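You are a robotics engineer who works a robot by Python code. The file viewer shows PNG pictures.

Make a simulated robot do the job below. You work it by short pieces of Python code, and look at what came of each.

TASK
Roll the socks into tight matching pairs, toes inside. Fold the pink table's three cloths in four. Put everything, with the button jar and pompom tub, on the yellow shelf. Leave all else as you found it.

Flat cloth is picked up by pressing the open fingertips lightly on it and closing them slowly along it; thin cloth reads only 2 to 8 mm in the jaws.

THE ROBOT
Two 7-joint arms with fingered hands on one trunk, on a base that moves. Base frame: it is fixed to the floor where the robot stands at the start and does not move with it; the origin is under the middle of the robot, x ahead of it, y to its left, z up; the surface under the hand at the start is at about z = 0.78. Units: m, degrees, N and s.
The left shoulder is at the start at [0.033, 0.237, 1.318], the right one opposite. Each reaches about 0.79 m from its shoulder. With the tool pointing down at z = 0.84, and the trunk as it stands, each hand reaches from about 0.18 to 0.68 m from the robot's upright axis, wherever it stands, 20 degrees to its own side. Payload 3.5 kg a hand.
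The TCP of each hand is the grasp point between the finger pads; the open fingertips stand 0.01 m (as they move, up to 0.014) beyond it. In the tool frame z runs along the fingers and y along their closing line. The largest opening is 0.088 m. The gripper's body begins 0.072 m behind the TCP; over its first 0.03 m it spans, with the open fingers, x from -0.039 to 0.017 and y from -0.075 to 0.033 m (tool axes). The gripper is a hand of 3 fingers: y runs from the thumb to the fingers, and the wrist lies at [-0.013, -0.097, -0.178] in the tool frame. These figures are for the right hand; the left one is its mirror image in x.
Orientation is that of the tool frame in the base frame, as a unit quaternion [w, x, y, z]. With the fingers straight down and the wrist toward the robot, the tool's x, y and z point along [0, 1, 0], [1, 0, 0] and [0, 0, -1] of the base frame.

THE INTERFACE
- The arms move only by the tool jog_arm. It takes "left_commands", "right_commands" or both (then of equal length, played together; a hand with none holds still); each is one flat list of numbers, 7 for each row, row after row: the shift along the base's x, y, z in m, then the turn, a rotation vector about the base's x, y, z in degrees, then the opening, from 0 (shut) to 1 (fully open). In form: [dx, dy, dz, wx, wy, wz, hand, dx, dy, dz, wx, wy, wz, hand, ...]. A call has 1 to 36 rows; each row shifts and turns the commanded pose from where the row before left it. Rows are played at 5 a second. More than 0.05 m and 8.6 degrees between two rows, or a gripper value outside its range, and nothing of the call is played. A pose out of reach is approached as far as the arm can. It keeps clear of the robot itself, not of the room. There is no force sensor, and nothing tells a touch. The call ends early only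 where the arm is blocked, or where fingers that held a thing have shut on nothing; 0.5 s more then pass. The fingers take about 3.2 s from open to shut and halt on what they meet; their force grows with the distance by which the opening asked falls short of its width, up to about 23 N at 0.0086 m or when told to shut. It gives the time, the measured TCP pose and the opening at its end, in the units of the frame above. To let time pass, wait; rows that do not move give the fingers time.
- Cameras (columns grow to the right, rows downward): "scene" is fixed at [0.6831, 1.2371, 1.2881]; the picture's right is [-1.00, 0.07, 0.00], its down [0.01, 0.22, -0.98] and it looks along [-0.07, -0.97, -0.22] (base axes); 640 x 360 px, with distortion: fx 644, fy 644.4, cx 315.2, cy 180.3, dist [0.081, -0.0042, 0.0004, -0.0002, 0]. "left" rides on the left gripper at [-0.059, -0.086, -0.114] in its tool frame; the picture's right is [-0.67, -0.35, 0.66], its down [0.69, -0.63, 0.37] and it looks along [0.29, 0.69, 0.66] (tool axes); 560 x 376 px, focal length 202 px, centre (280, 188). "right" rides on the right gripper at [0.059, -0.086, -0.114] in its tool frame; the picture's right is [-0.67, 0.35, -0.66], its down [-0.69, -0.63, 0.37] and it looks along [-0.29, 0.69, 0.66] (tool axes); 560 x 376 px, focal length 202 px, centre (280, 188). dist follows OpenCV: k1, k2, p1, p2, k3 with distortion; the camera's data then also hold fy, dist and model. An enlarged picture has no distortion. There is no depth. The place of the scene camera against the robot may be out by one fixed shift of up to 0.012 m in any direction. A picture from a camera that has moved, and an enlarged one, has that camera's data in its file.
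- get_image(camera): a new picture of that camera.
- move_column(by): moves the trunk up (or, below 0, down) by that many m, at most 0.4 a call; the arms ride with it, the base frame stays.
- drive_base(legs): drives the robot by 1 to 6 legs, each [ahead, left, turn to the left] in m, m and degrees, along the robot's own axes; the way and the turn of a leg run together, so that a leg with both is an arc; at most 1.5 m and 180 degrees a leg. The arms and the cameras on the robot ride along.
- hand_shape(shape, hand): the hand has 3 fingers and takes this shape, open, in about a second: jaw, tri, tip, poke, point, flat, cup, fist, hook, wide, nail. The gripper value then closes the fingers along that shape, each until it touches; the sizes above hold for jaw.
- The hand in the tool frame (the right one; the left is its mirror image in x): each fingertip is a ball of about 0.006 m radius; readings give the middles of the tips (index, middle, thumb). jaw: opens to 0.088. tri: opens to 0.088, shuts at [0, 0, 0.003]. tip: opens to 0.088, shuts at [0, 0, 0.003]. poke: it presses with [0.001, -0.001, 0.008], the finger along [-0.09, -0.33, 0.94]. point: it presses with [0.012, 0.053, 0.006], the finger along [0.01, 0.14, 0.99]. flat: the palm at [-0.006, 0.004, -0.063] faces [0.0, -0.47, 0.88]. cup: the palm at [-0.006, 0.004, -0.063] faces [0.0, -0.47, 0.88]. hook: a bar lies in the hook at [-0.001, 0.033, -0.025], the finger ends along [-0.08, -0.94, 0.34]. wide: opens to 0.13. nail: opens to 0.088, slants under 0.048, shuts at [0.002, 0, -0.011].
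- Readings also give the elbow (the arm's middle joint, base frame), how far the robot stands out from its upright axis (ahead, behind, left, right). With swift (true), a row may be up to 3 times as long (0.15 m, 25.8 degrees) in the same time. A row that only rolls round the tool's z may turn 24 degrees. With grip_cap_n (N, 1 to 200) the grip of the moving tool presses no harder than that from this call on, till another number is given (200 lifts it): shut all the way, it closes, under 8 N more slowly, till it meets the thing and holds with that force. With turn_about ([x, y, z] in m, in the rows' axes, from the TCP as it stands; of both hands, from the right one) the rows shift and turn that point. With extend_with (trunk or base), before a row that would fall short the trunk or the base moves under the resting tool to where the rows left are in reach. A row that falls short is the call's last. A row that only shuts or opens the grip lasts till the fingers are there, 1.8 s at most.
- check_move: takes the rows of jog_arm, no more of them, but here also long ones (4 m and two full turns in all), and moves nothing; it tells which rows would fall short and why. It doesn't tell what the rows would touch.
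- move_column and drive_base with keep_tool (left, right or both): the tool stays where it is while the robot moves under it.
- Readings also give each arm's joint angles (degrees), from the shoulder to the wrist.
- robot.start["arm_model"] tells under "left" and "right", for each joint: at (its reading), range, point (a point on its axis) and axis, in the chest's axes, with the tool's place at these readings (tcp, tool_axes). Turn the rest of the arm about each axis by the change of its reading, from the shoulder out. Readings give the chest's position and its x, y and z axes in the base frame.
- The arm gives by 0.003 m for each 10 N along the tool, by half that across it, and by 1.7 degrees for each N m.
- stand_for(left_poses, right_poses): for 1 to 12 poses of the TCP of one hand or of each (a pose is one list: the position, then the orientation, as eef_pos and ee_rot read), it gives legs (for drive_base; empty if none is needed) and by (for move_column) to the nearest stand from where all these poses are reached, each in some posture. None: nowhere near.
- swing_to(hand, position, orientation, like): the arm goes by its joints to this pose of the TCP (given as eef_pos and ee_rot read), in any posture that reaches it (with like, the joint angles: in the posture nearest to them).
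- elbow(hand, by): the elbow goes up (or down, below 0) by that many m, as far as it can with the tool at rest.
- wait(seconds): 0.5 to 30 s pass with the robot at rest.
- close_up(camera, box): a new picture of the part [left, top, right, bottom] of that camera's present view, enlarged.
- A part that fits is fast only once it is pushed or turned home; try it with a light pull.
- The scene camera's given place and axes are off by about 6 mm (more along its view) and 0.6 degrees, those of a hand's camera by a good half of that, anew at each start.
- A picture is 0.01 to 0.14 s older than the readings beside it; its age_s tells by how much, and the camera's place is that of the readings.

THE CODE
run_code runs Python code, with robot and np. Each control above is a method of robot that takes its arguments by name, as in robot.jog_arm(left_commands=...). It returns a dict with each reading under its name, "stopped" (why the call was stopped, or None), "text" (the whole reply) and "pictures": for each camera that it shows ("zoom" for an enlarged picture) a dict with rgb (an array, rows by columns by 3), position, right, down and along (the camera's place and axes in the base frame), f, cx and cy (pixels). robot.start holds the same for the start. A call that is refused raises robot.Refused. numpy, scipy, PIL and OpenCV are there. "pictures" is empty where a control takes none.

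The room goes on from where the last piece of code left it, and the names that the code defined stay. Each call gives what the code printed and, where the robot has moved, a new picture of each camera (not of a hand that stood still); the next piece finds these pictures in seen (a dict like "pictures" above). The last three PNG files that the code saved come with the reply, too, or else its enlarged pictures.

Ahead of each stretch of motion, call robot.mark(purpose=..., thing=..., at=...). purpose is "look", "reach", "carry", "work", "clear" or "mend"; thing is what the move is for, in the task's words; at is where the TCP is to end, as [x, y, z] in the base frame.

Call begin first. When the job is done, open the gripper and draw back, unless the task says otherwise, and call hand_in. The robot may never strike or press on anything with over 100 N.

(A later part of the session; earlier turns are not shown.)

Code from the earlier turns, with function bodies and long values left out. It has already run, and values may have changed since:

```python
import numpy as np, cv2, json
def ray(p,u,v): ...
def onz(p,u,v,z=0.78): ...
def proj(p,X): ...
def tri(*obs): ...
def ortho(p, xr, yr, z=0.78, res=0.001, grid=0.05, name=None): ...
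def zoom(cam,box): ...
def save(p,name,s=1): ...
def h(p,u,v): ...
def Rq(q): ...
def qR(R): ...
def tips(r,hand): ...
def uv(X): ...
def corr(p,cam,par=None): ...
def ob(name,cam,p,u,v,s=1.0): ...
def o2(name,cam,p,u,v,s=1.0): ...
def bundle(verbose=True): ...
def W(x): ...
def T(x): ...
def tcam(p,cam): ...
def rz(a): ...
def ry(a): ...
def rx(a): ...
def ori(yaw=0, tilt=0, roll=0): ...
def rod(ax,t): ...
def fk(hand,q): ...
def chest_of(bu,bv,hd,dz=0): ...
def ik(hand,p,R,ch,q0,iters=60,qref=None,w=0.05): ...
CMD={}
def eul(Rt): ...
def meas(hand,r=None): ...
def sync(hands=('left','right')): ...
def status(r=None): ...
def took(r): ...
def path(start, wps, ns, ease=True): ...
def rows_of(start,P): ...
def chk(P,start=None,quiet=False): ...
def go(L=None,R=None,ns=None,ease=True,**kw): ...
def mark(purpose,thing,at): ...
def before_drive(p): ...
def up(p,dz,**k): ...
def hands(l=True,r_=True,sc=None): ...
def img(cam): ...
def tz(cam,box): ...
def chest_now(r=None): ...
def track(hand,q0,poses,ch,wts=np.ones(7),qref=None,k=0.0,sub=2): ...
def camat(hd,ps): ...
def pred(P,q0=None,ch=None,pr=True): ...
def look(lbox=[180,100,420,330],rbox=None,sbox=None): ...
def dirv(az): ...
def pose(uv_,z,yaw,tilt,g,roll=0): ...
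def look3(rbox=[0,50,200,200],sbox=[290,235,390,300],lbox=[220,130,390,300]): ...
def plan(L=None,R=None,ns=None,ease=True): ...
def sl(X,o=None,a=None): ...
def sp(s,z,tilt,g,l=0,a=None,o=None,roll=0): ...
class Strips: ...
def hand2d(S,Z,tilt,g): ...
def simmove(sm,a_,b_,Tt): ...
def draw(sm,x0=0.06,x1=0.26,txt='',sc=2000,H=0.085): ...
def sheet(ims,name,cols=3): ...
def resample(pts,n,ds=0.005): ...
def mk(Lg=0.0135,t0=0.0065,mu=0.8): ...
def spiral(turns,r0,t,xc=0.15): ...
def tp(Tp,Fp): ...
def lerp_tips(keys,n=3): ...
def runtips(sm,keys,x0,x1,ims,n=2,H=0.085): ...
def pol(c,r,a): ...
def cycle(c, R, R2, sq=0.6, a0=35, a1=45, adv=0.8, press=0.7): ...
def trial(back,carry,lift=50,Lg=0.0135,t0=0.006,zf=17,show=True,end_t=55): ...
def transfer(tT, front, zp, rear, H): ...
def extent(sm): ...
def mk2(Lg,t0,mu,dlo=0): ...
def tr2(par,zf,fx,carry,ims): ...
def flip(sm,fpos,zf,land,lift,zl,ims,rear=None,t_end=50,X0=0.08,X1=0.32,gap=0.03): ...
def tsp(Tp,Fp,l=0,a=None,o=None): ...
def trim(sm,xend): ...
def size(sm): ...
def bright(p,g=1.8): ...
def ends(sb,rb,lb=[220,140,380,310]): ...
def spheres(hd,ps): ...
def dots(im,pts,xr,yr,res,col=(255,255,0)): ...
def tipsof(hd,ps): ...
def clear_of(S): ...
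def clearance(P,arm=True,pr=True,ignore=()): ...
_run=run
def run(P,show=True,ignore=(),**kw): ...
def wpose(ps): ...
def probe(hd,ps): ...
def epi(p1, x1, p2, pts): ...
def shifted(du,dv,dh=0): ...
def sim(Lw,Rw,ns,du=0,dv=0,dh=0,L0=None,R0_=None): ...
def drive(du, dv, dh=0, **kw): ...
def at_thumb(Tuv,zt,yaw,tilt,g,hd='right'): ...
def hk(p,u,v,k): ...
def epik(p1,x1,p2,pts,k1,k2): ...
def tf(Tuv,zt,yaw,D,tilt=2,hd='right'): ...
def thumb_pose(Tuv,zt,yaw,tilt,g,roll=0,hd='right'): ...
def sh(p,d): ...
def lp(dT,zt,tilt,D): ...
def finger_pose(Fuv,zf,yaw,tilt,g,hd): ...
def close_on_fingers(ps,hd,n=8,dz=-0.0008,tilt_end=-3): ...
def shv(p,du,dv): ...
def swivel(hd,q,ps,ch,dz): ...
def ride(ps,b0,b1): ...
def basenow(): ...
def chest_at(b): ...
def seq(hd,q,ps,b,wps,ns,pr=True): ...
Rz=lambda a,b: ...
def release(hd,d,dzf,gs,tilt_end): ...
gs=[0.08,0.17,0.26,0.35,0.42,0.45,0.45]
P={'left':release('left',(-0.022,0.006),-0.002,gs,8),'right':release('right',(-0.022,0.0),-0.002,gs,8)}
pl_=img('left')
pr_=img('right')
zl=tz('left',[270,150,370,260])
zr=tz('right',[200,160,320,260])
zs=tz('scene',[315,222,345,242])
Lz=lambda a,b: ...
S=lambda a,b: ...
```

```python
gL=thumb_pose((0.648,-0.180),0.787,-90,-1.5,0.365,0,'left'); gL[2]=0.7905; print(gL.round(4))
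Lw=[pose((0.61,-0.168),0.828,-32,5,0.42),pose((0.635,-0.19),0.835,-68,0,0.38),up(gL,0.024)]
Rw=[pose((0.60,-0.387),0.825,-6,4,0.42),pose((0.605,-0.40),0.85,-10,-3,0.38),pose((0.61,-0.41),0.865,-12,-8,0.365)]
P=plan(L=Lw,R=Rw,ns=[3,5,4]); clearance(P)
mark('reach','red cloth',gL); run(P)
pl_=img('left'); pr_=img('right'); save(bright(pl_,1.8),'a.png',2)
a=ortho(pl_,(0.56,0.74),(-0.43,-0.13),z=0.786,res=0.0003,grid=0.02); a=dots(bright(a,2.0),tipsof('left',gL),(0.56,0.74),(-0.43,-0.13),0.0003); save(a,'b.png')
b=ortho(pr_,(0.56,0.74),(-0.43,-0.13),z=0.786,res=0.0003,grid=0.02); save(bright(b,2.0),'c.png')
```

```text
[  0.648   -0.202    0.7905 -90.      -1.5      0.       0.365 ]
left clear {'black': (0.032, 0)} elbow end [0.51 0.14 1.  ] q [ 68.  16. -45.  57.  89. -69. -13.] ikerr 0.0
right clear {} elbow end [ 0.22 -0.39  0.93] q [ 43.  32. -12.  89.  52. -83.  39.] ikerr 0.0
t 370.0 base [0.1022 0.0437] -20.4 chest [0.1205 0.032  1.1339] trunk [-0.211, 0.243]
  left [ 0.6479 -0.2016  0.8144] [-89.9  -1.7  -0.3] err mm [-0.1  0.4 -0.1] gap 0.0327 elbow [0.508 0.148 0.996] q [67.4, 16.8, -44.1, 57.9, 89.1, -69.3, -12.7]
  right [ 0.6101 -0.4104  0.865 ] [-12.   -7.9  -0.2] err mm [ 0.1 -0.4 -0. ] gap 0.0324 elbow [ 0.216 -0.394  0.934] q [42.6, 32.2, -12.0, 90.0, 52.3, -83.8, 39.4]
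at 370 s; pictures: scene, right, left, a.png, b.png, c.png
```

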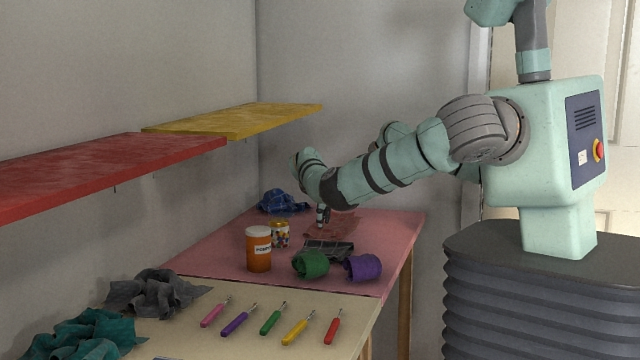

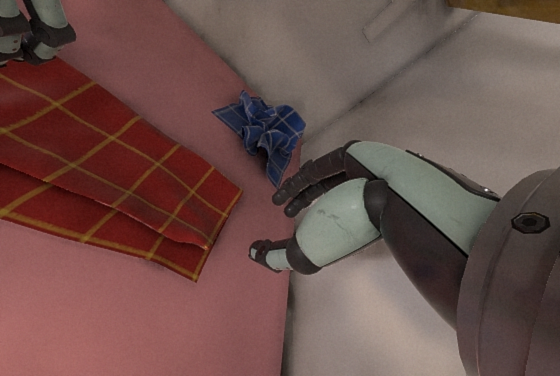

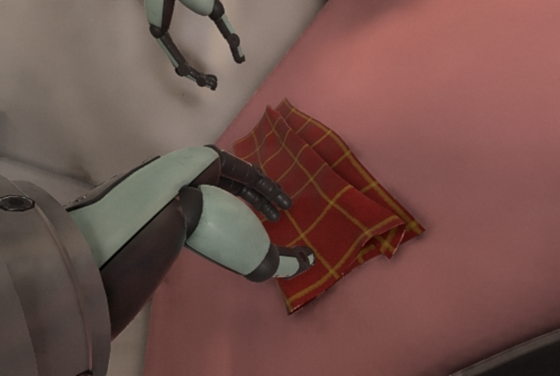

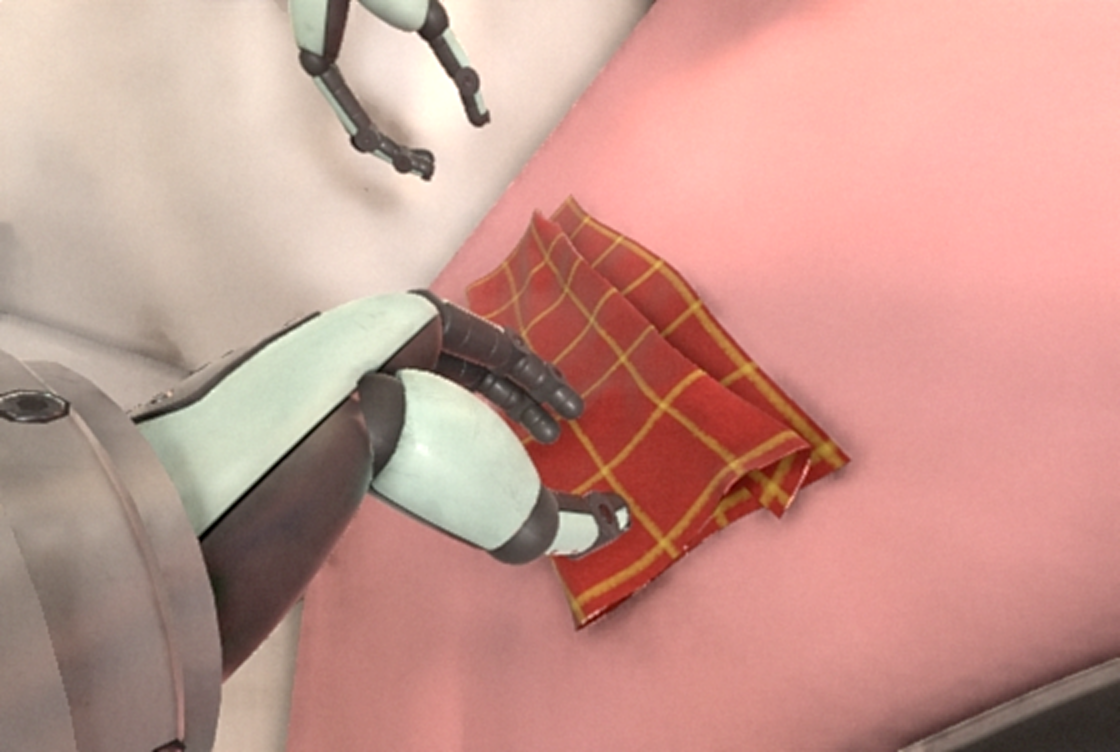

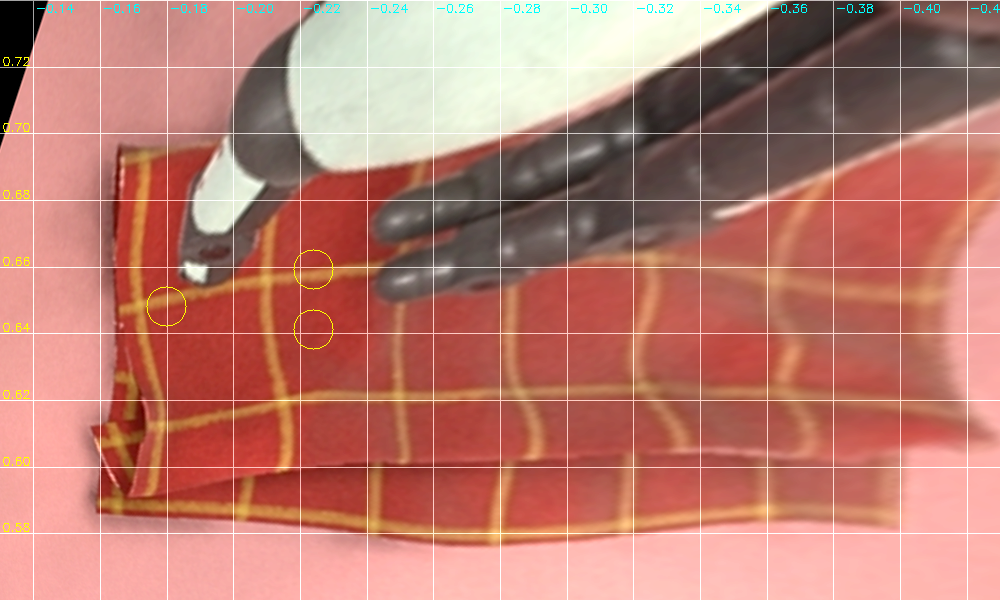

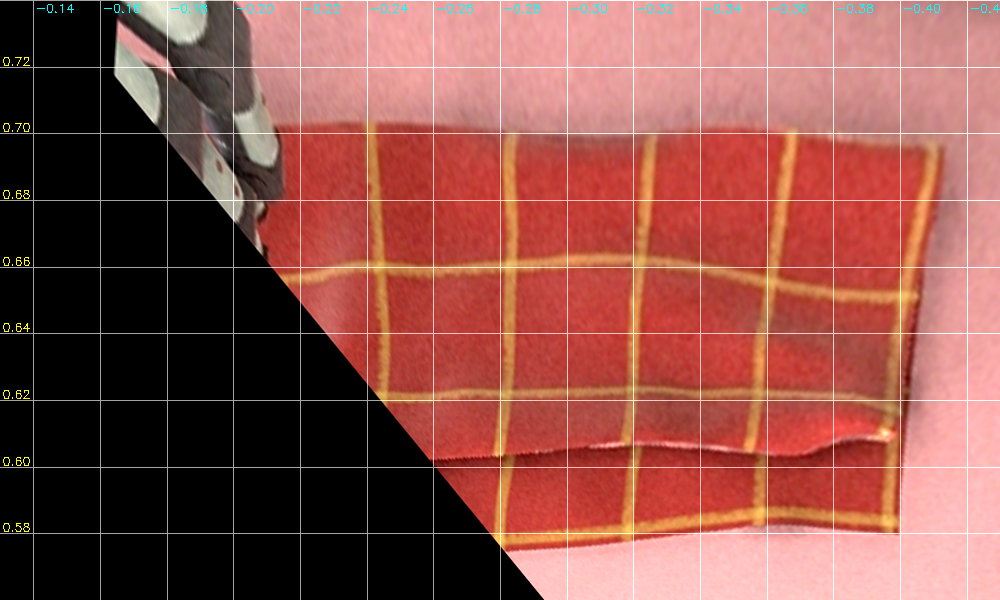

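```python
gL=thumb_pose((0.646,-0.1755),0.787,-90,-1.5,0.365,0,'left'); gL[2]=0.7893
P=plan(L=[gL,gL],ns=[3,1]); cl=close_on_fingers(gL,'left',9); P['left']=np.vstack([P['left'],cl,[cl[-1]]]); clearance(P)
mark('reach','red cloth',cl[-1]); run(P,grip_cap_n=9)
zl=tz('left',[230,100,430,320]); save(bright(zl,2.0),'a.png',2)
zs=tz('scene',[295,200,360,245]); save(bright(zs,2.0),'c.png',1.5)
pr_=img('right'); save(bright(pr_,1.8),'b.png',2)
```

```text
left clear {'table(body)': (0.036, 11)} elbow end [0.5  0.13 0.99] q [ 67.  13. -44.  50.  88. -64. -20.] ikerr 0.0
t 373.2 base [0.1022 0.0437] -20.4 chest [0.1198 0.0323 1.134 ] trunk [-0.211, 0.243]
  left [ 0.646  -0.2131  0.79  ] [-89.9  -3.   -0. ] err mm [-0.   0.4  1.5] gap 0.0081 elbow [0.498 0.134 0.988] q [66.6, 13.3, -43.7, 52.2, 87.4, -64.6, -18.6]
  right [ 0.6093 -0.4104  0.8653] [-12.   -7.9  -0.2] err mm [-0.7 -0.4  0.3] gap 0.0324 elbow [ 0.215 -0.394  0.934] q [42.6, 32.3, -12.0, 90.0, 52.4, -83.8, 39.3]
at 373 s; pictures: scene, left, a.png, c.png, b.png
```

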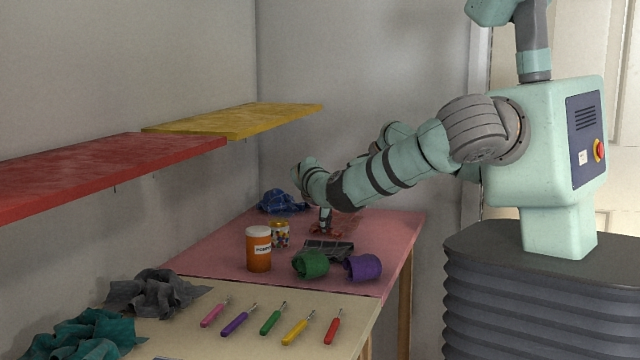

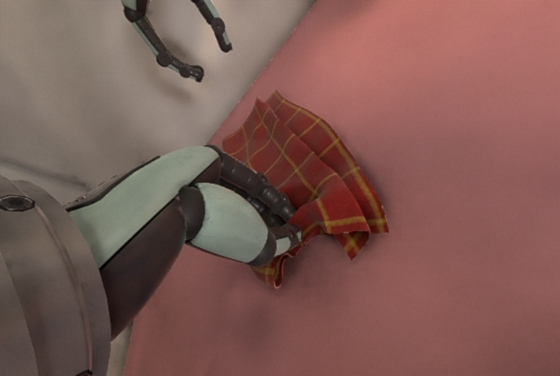

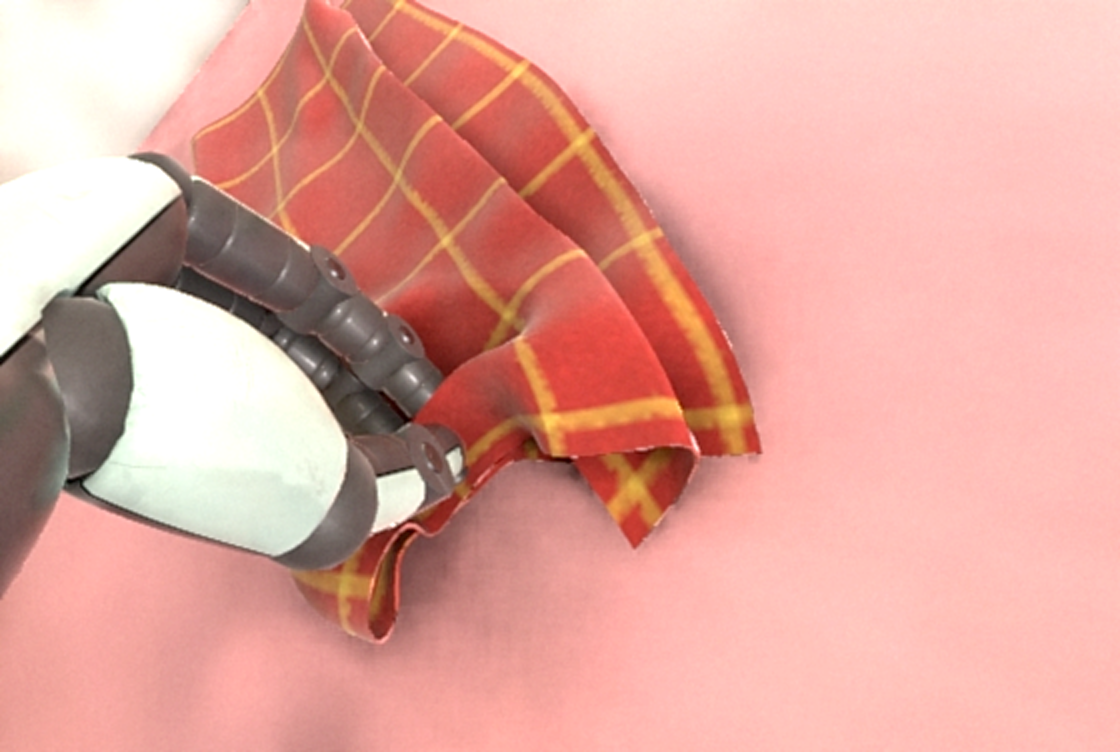

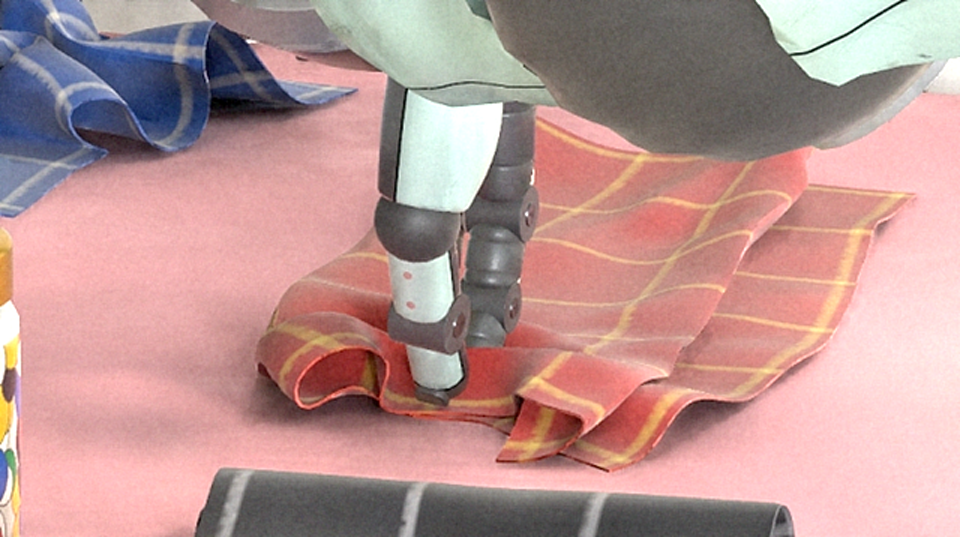

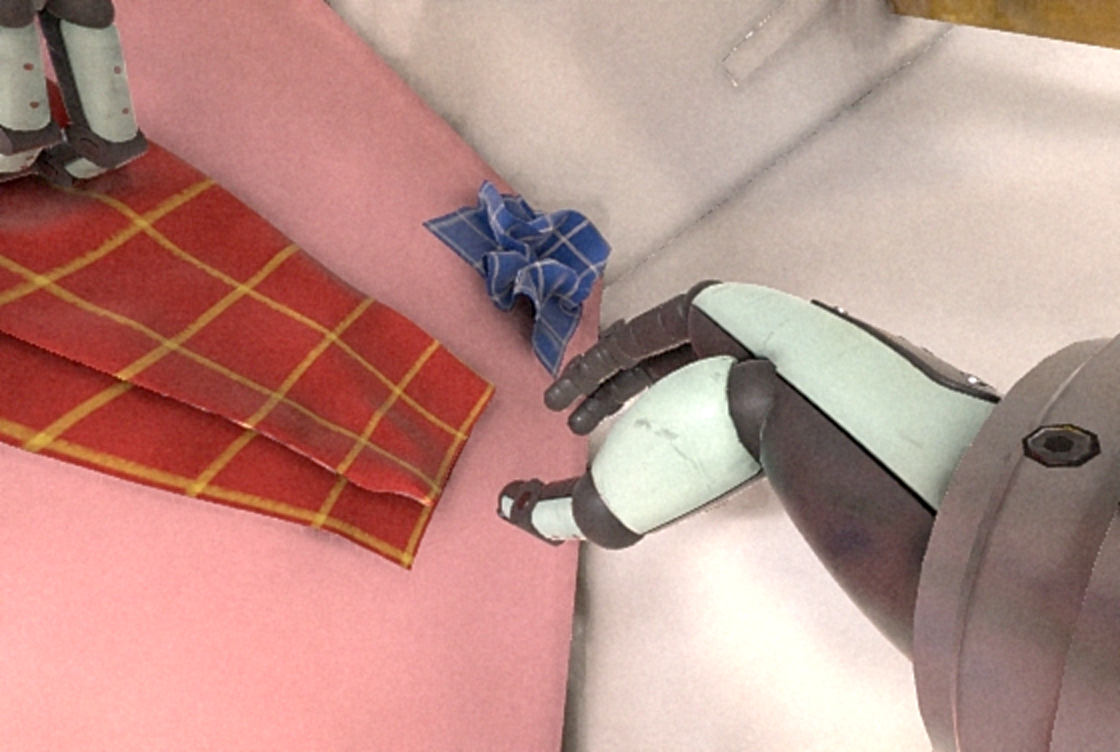

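```python
Lw=[pose((0.64,-0.218),0.83,-90,-3,0),pose((0.59,-0.22),0.94,-90,-3,0),pose((0.50,-0.19),1.035,-90,-3,0)]
P=plan(L=Lw,ns=[3,5,6]); clearance(P)
mark('work','red cloth',Lw[-1]); run(P)
pl_=img('left'); save(bright(pl_,1.8),'a.png',2)
zs=tz('scene',[290,130,420,270]); save(bright(zs,2.0),'c.png',1.5)
pr_=img('right'); save(bright(pr_,1.8),'b.png',2)
```

```text
left clear {'shelf': (0.041, 4)} elbow end [0.55 0.17 1.09] q [ 82.  30. -46. 103. 100. -91.  41.] ikerr 0.0
t 376.4 base [0.1022 0.0437] -20.4 chest [0.1201 0.0322 1.1339] trunk [-0.211, 0.243]
  left [ 0.4998 -0.1896  1.0352] [-89.9  -2.9   0.1] err mm [-0.2  0.4  0.2] gap 0.0051 elbow [0.55  0.178 1.093] q [82.8, 30.4, -46.2, 103.8, 99.9, -90.8, 41.4]
  right [ 0.6095 -0.4105  0.8652] [-12.   -7.9  -0.2] err mm [-0.5 -0.5  0.2] gap 0.0324 elbow [ 0.215 -0.394  0.934] q [42.6, 32.3, -12.0, 90.0, 52.5, -83.8, 39.3]
at 377 s; pictures: scene, left, a.png, c.png, b.png
```

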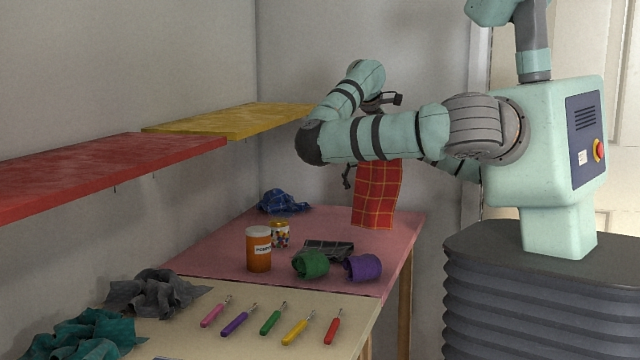

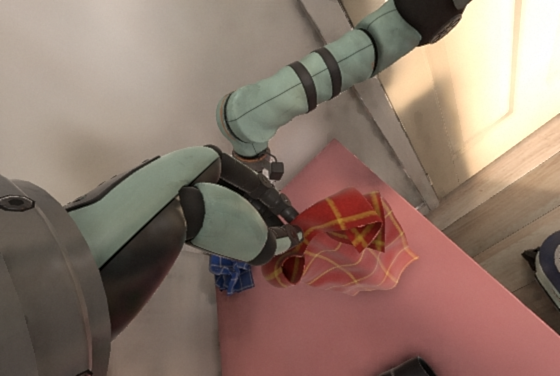

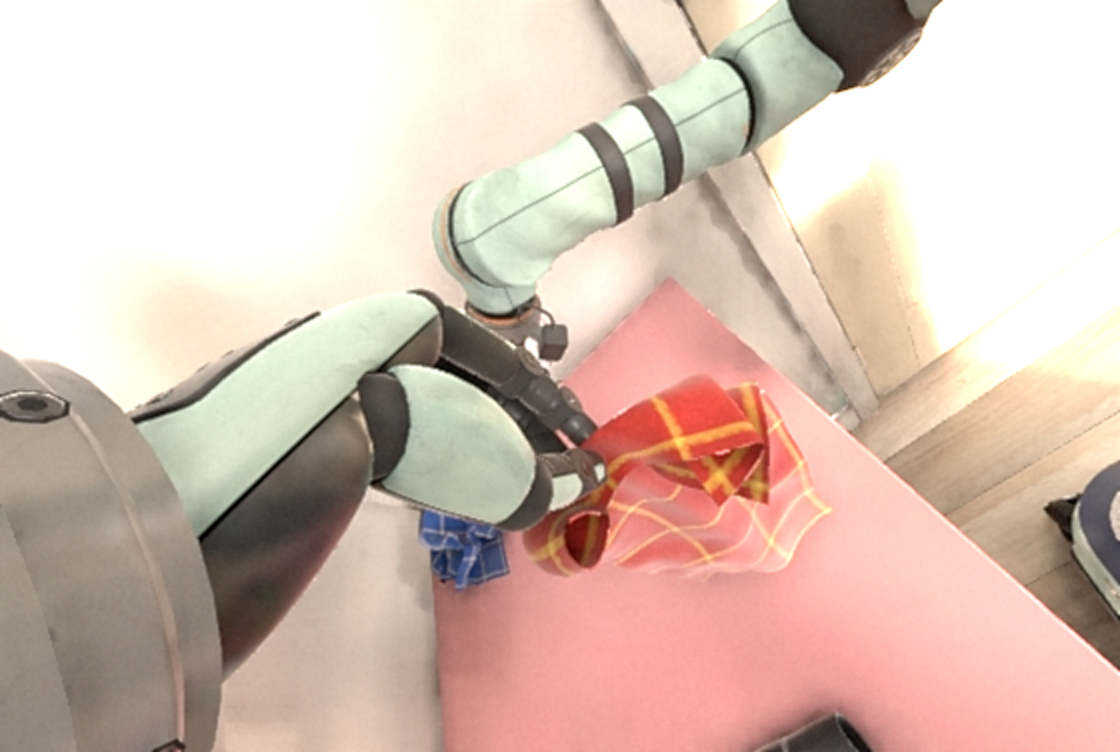

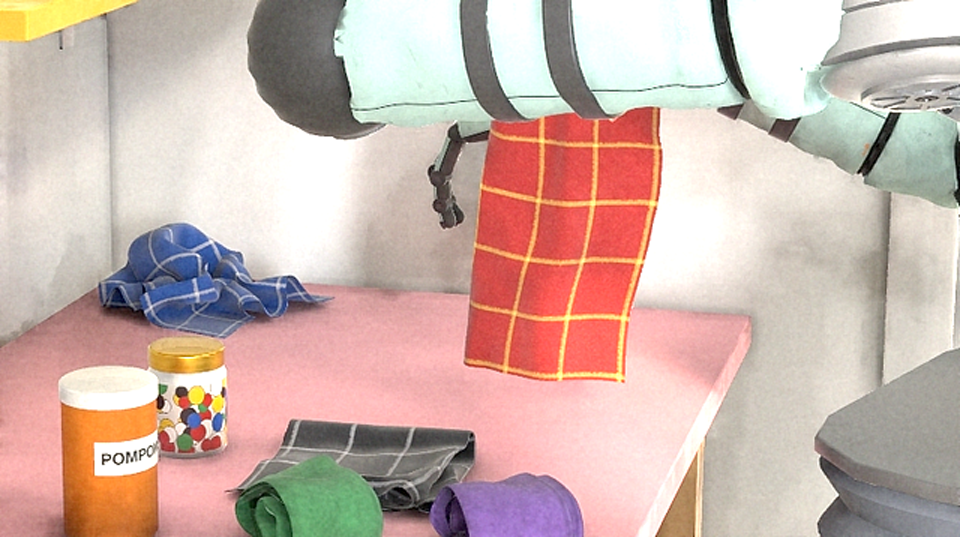

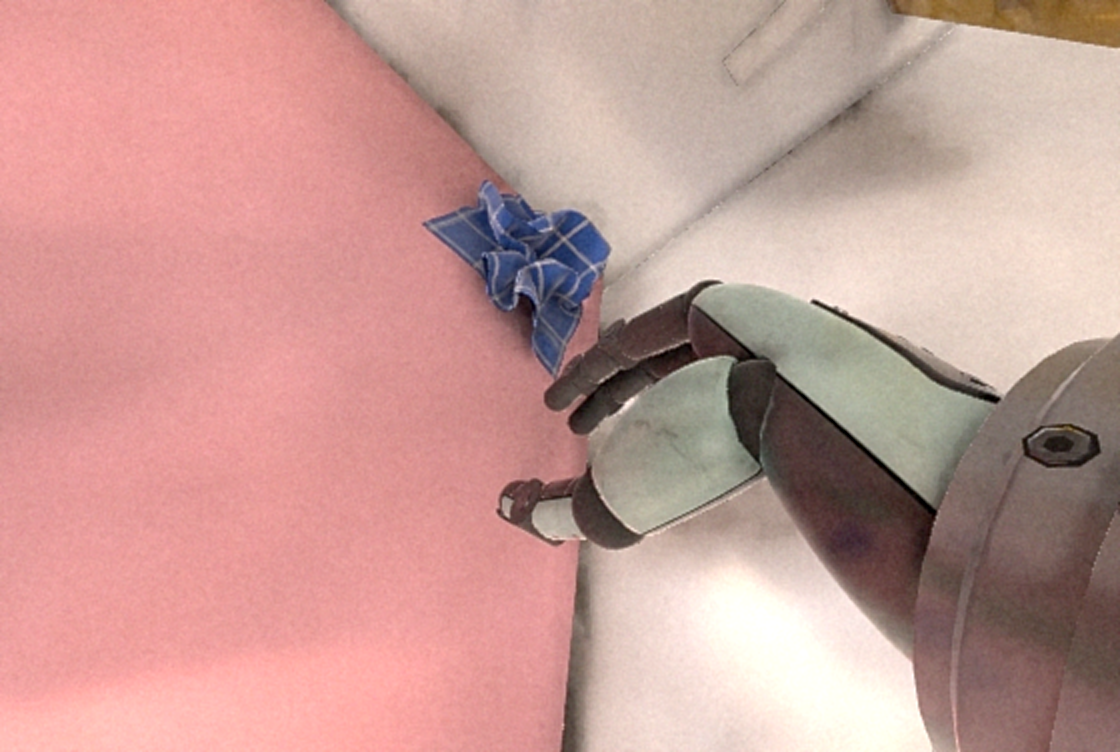

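```python
zs=tz('scene',[370,155,420,235]); save(bright(zs,1.7),'a.png',2)
zl=tz('left',[300,170,430,300]); save(bright(zl,1.2),'b.png',2)
```

```text
at 378 s; pictures: a.png, b.png
```

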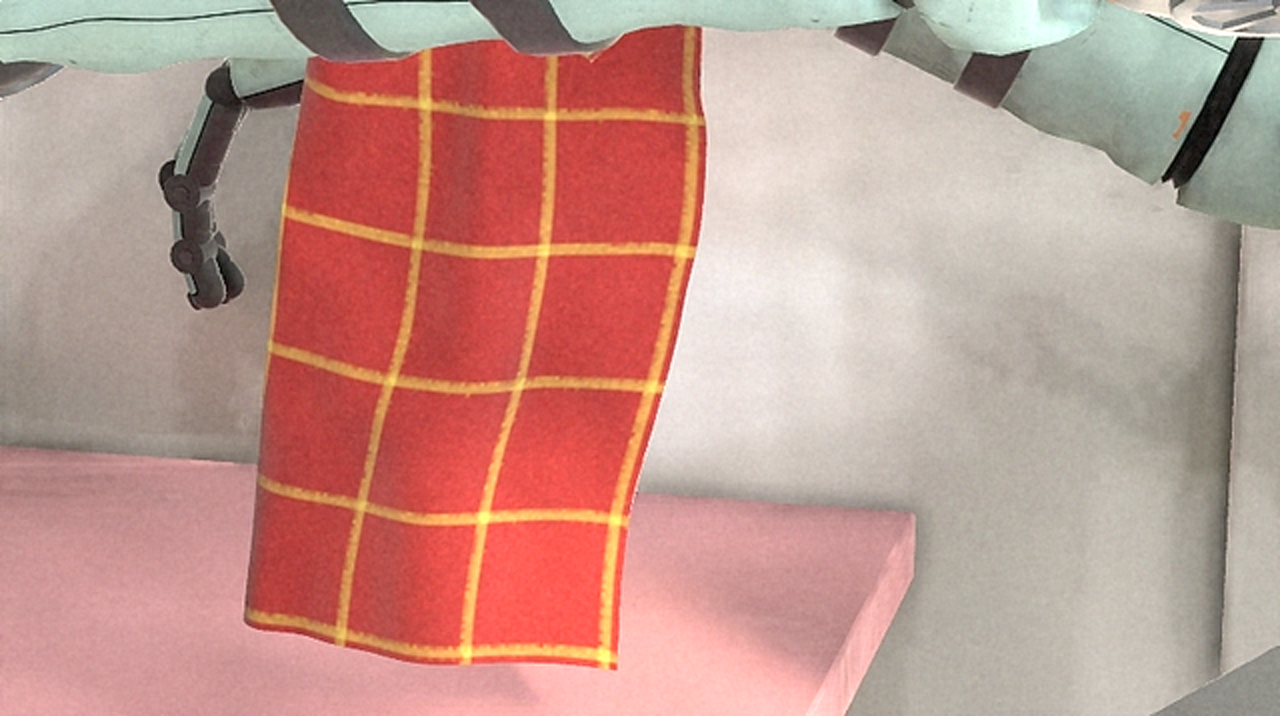

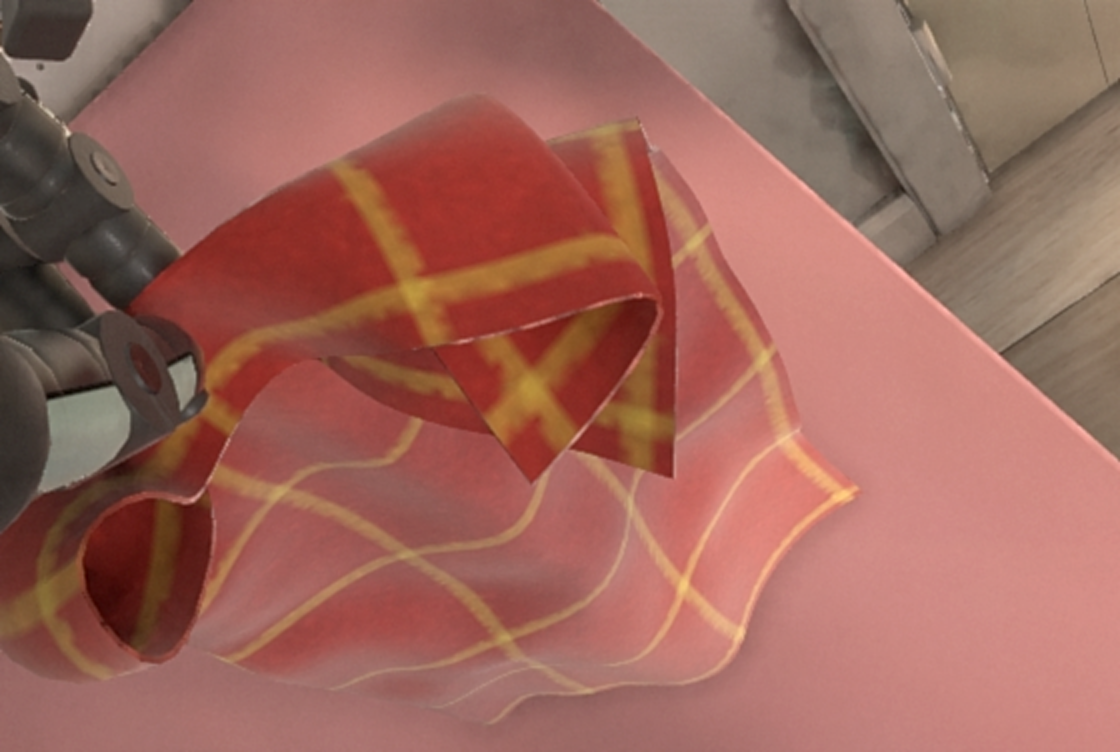

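```python
Lw=[pose((0.545,-0.185),1.033,-178,-3,0)]
P=plan(L=Lw,ns=[13]); clearance(P); print(chk(P,quiet=True))
o=pred(P); seq('left',o['left'][-1][0],Lw[-1],basenow(),[pose((0.385,-0.185),0.855,-178,-3,0),pose((0.52,-0.185),0.84,-178,12,0),pose((0.51,-0.185),0.80,-178,-2,0)],[10,6,4])
```

```text
left clear {} elbow end [0.5  0.04 1.16] q [ 101.    7.  -44.   31.  163. -160.  -31.] ikerr 0.055
left hand would fall short: row 13 (row 13: joint 5 at its end (1 is at the shoulder); short by 0.002 m and 4.0 degrees; another posture of the arm reaches the last pose; with extend_with the robot looks for a place from which the rows are in reach)
left end q [ 101.    7.  -44.   31.  163. -160.  -31.] max err 0.0554 elbow end [0.5  0.04 1.16] elbow v min 0.042 z min 1.083 wrist end [ 0.65 -0.19  1.21]
   left [   0.385   -0.185    0.855 -178.      -3.   ] q [  61.   -4.  -39.   75.  130. -141.  -26.] err 0.0 elbow [0.436 0.077 0.951]
   left [   0.52    -0.185    0.84  -178.      12.   ] q [  69.   -4.  -29.   55.  112. -145.  -45.] err 0.0 elbow [0.455 0.06  0.99 ]
   left [   0.51    -0.185    0.8   -178.      -2.   ] q [  73.   -8.  -21.   32.  109. -138.  -64.] err 0.0 elbow [0.448 0.038 1.008]
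at 378 s; pictures: scene
```

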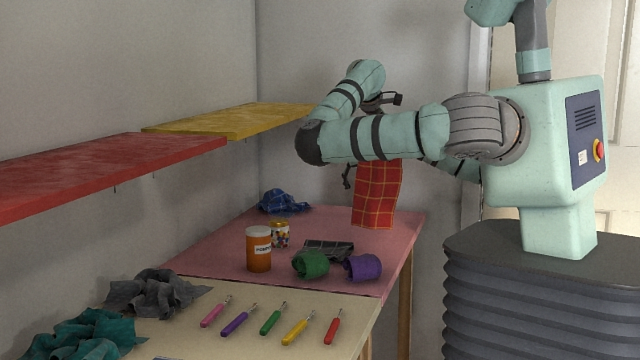

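```python
Lw=[pose((0.482,-0.10),1.035,-152,-3,0)]
P=plan(L=Lw,ns=[9]); clearance(P); print(chk(P,quiet=True))
mark('carry','red cloth',pose((0.475,0.0),1.0,0,0,0)); run(P)
zs=tz('scene',[335,140,435,250]); save(bright(zs,1.7),'a.png',2)
zl=tz('left',[260,130,460,320]); save(bright(zl,1.2),'b.png',2)
```

```text
left clear {} elbow end [0.55 0.2  1.08] q [  80.   33.  -41.   94.  150. -116.  -14.] ikerr 0.0
every row is in reach
t 380.3 base [0.1022 0.0437] -20.4 chest [0.1205 0.0322 1.1335] trunk [-0.211, 0.243]
  left [ 0.4821 -0.0998  1.0352] [-151.9   -3.4   -0.1] err mm [0.1 0.2 0.2] gap 0.0046 elbow [0.552 0.199 1.085] q [79.7, 33.4, -40.9, 94.9, 150.8, -115.5, -13.4]
  right [ 0.6096 -0.4104  0.8653] [-12.   -7.9  -0.2] err mm [-0.4 -0.4  0.3] gap 0.0324 elbow [ 0.215 -0.395  0.933] q [42.6, 32.3, -11.9, 90.2, 52.5, -83.9, 39.4]
at 381 s; pictures: scene, left, a.png, b.png
```

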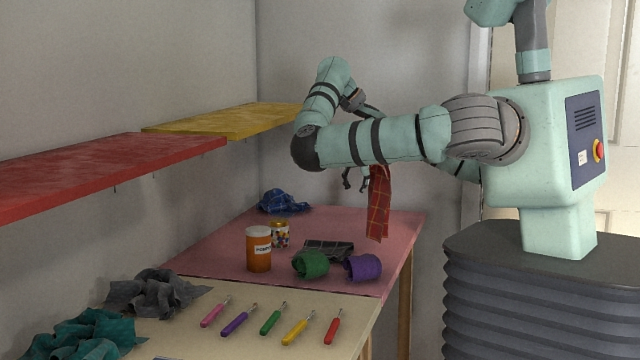

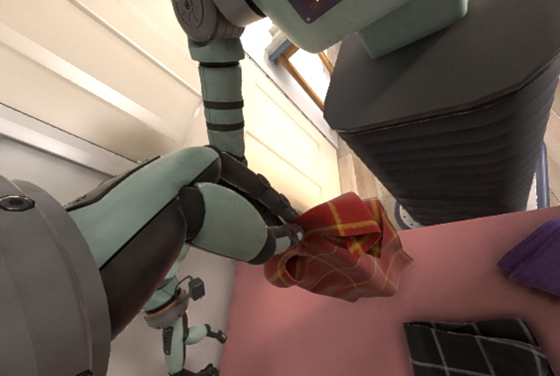

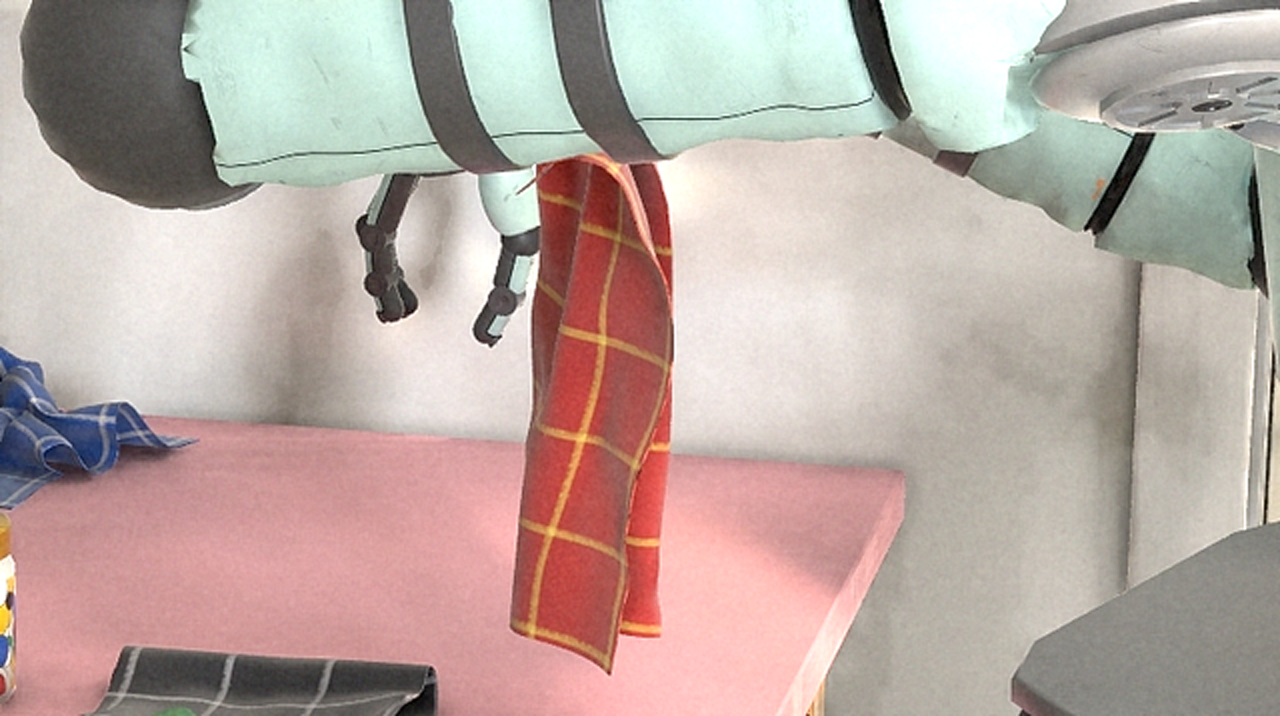

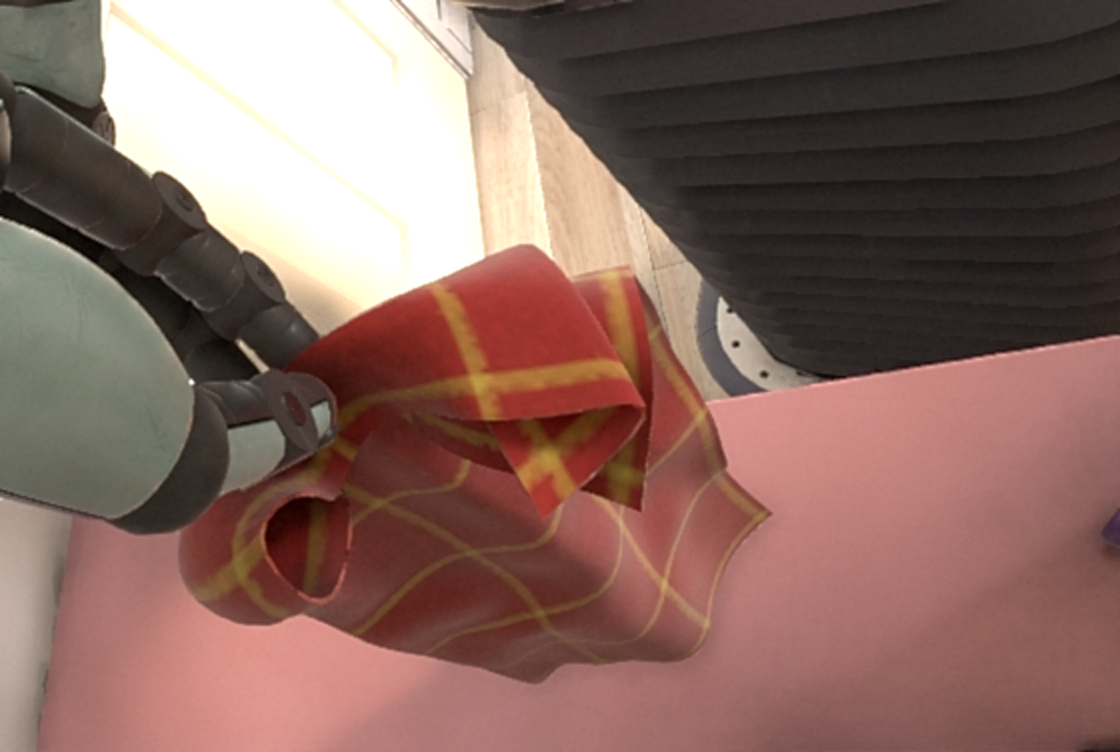

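```python
c=CMD['left'].copy(); d=dirv(-152)
def sh(s,dy,dz=0): return up(c,dz,u=c[0]+d[0]*s,v=c[1]+d[1]*s,yaw=c[3]+dy)
rows=[sh(0.035,12,0.01),sh(-0.035,-8,0.0),sh(0.035,14,0.01),sh(-0.03,-6,0.0),sh(0,0),sh(0,0),sh(0,0)]
P={'left':np.array(rows)}; clearance(P)
mark('mend','red cloth',c); _run(P,swift=True)
zs=tz('scene',[335,140,435,250]); save(bright(zs,1.7),'a.png',2)
zl=tz('left',[260,130,460,320]); save(bright(zl,1.2),'b.png',2)
```

```text
left clear {} elbow end [0.56 0.2  1.09] q [  81.   34.  -43.   94.  151. -113.  -16.] ikerr 0.0
t 383.0 base [0.1022 0.0437] -20.4 chest [0.1204 0.0323 1.1339] trunk [-0.211, 0.243]
  left [ 0.482  -0.0999  1.0354] [-152.    -3.3   -0.3] err mm [-0.   0.1  0.4] gap 0.0046 elbow [0.552 0.199 1.086] q [80.0, 33.4, -41.2, 94.7, 151.0, -115.4, -13.4]
  right [ 0.6096 -0.4104  0.8653] [-12.   -7.9  -0.2] err mm [-0.4 -0.4  0.3] gap 0.0324 elbow [ 0.215 -0.394  0.934] q [42.6, 32.3, -11.9, 90.1, 52.5, -83.8, 39.4]
at 384 s; pictures: scene, a.png, b.png
```

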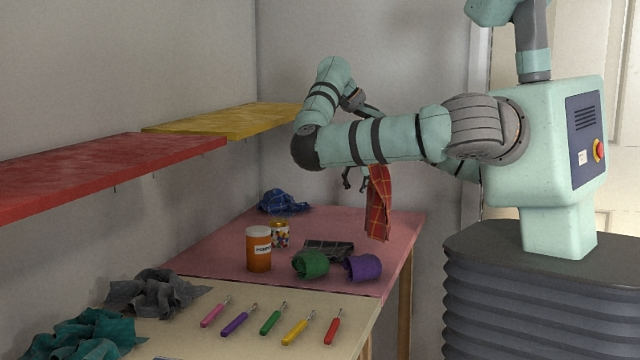

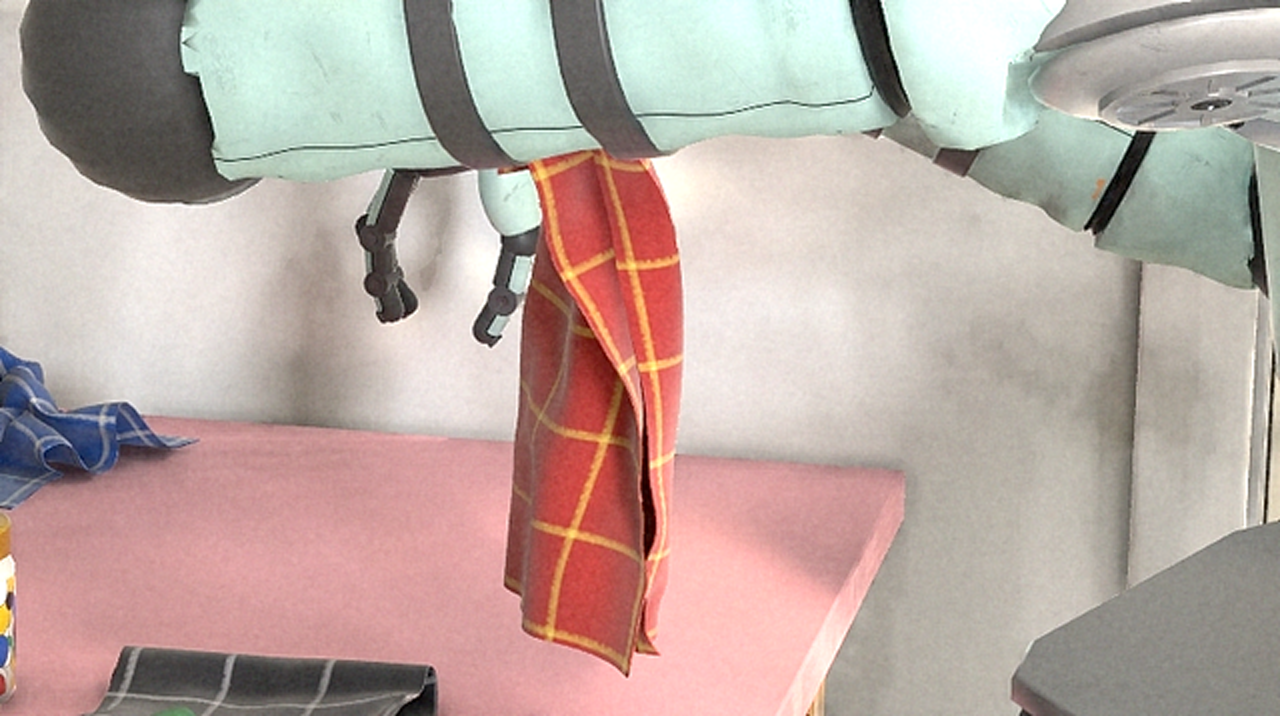

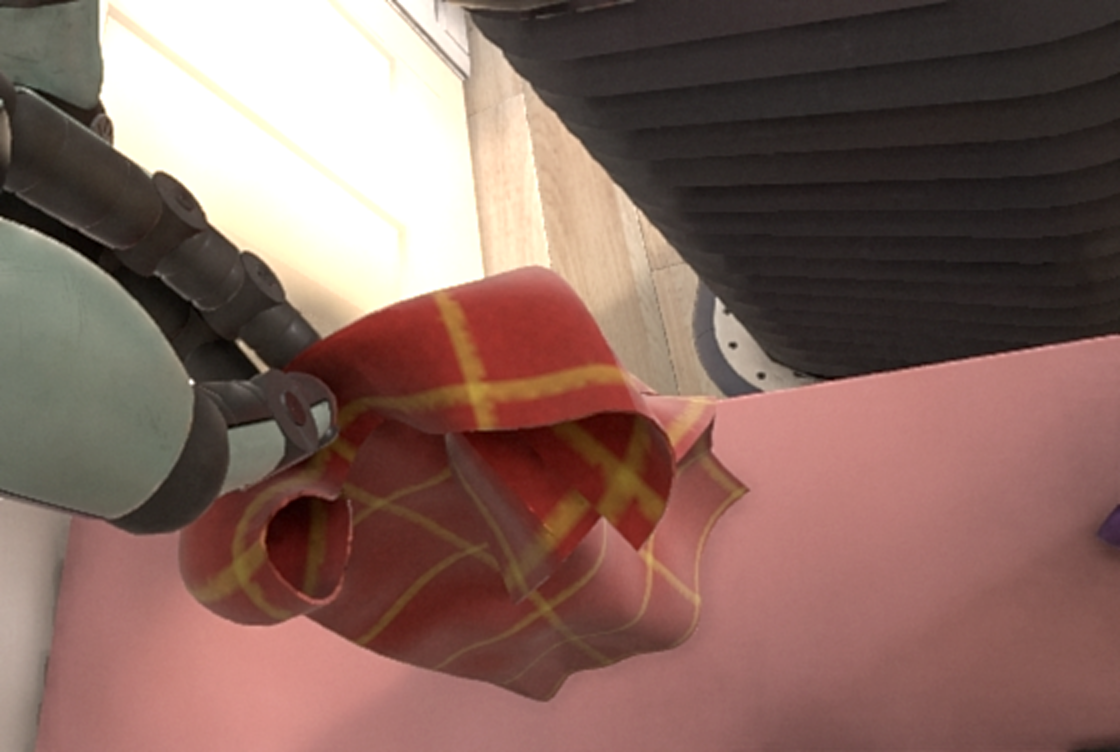

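```python
zs=tz('scene',[355,155,405,200]); save(bright(zs,1.6),'a.png',1.5)
zs2=tz('scene',[355,200,405,245]); save(bright(zs2,1.6),'b.png',1.5)
zl=tz('left',[310,180,420,300]); save(bright(zl,1.6),'c.png',2)
```

```text
at 384 s; pictures: a.png, b.png, c.png
```

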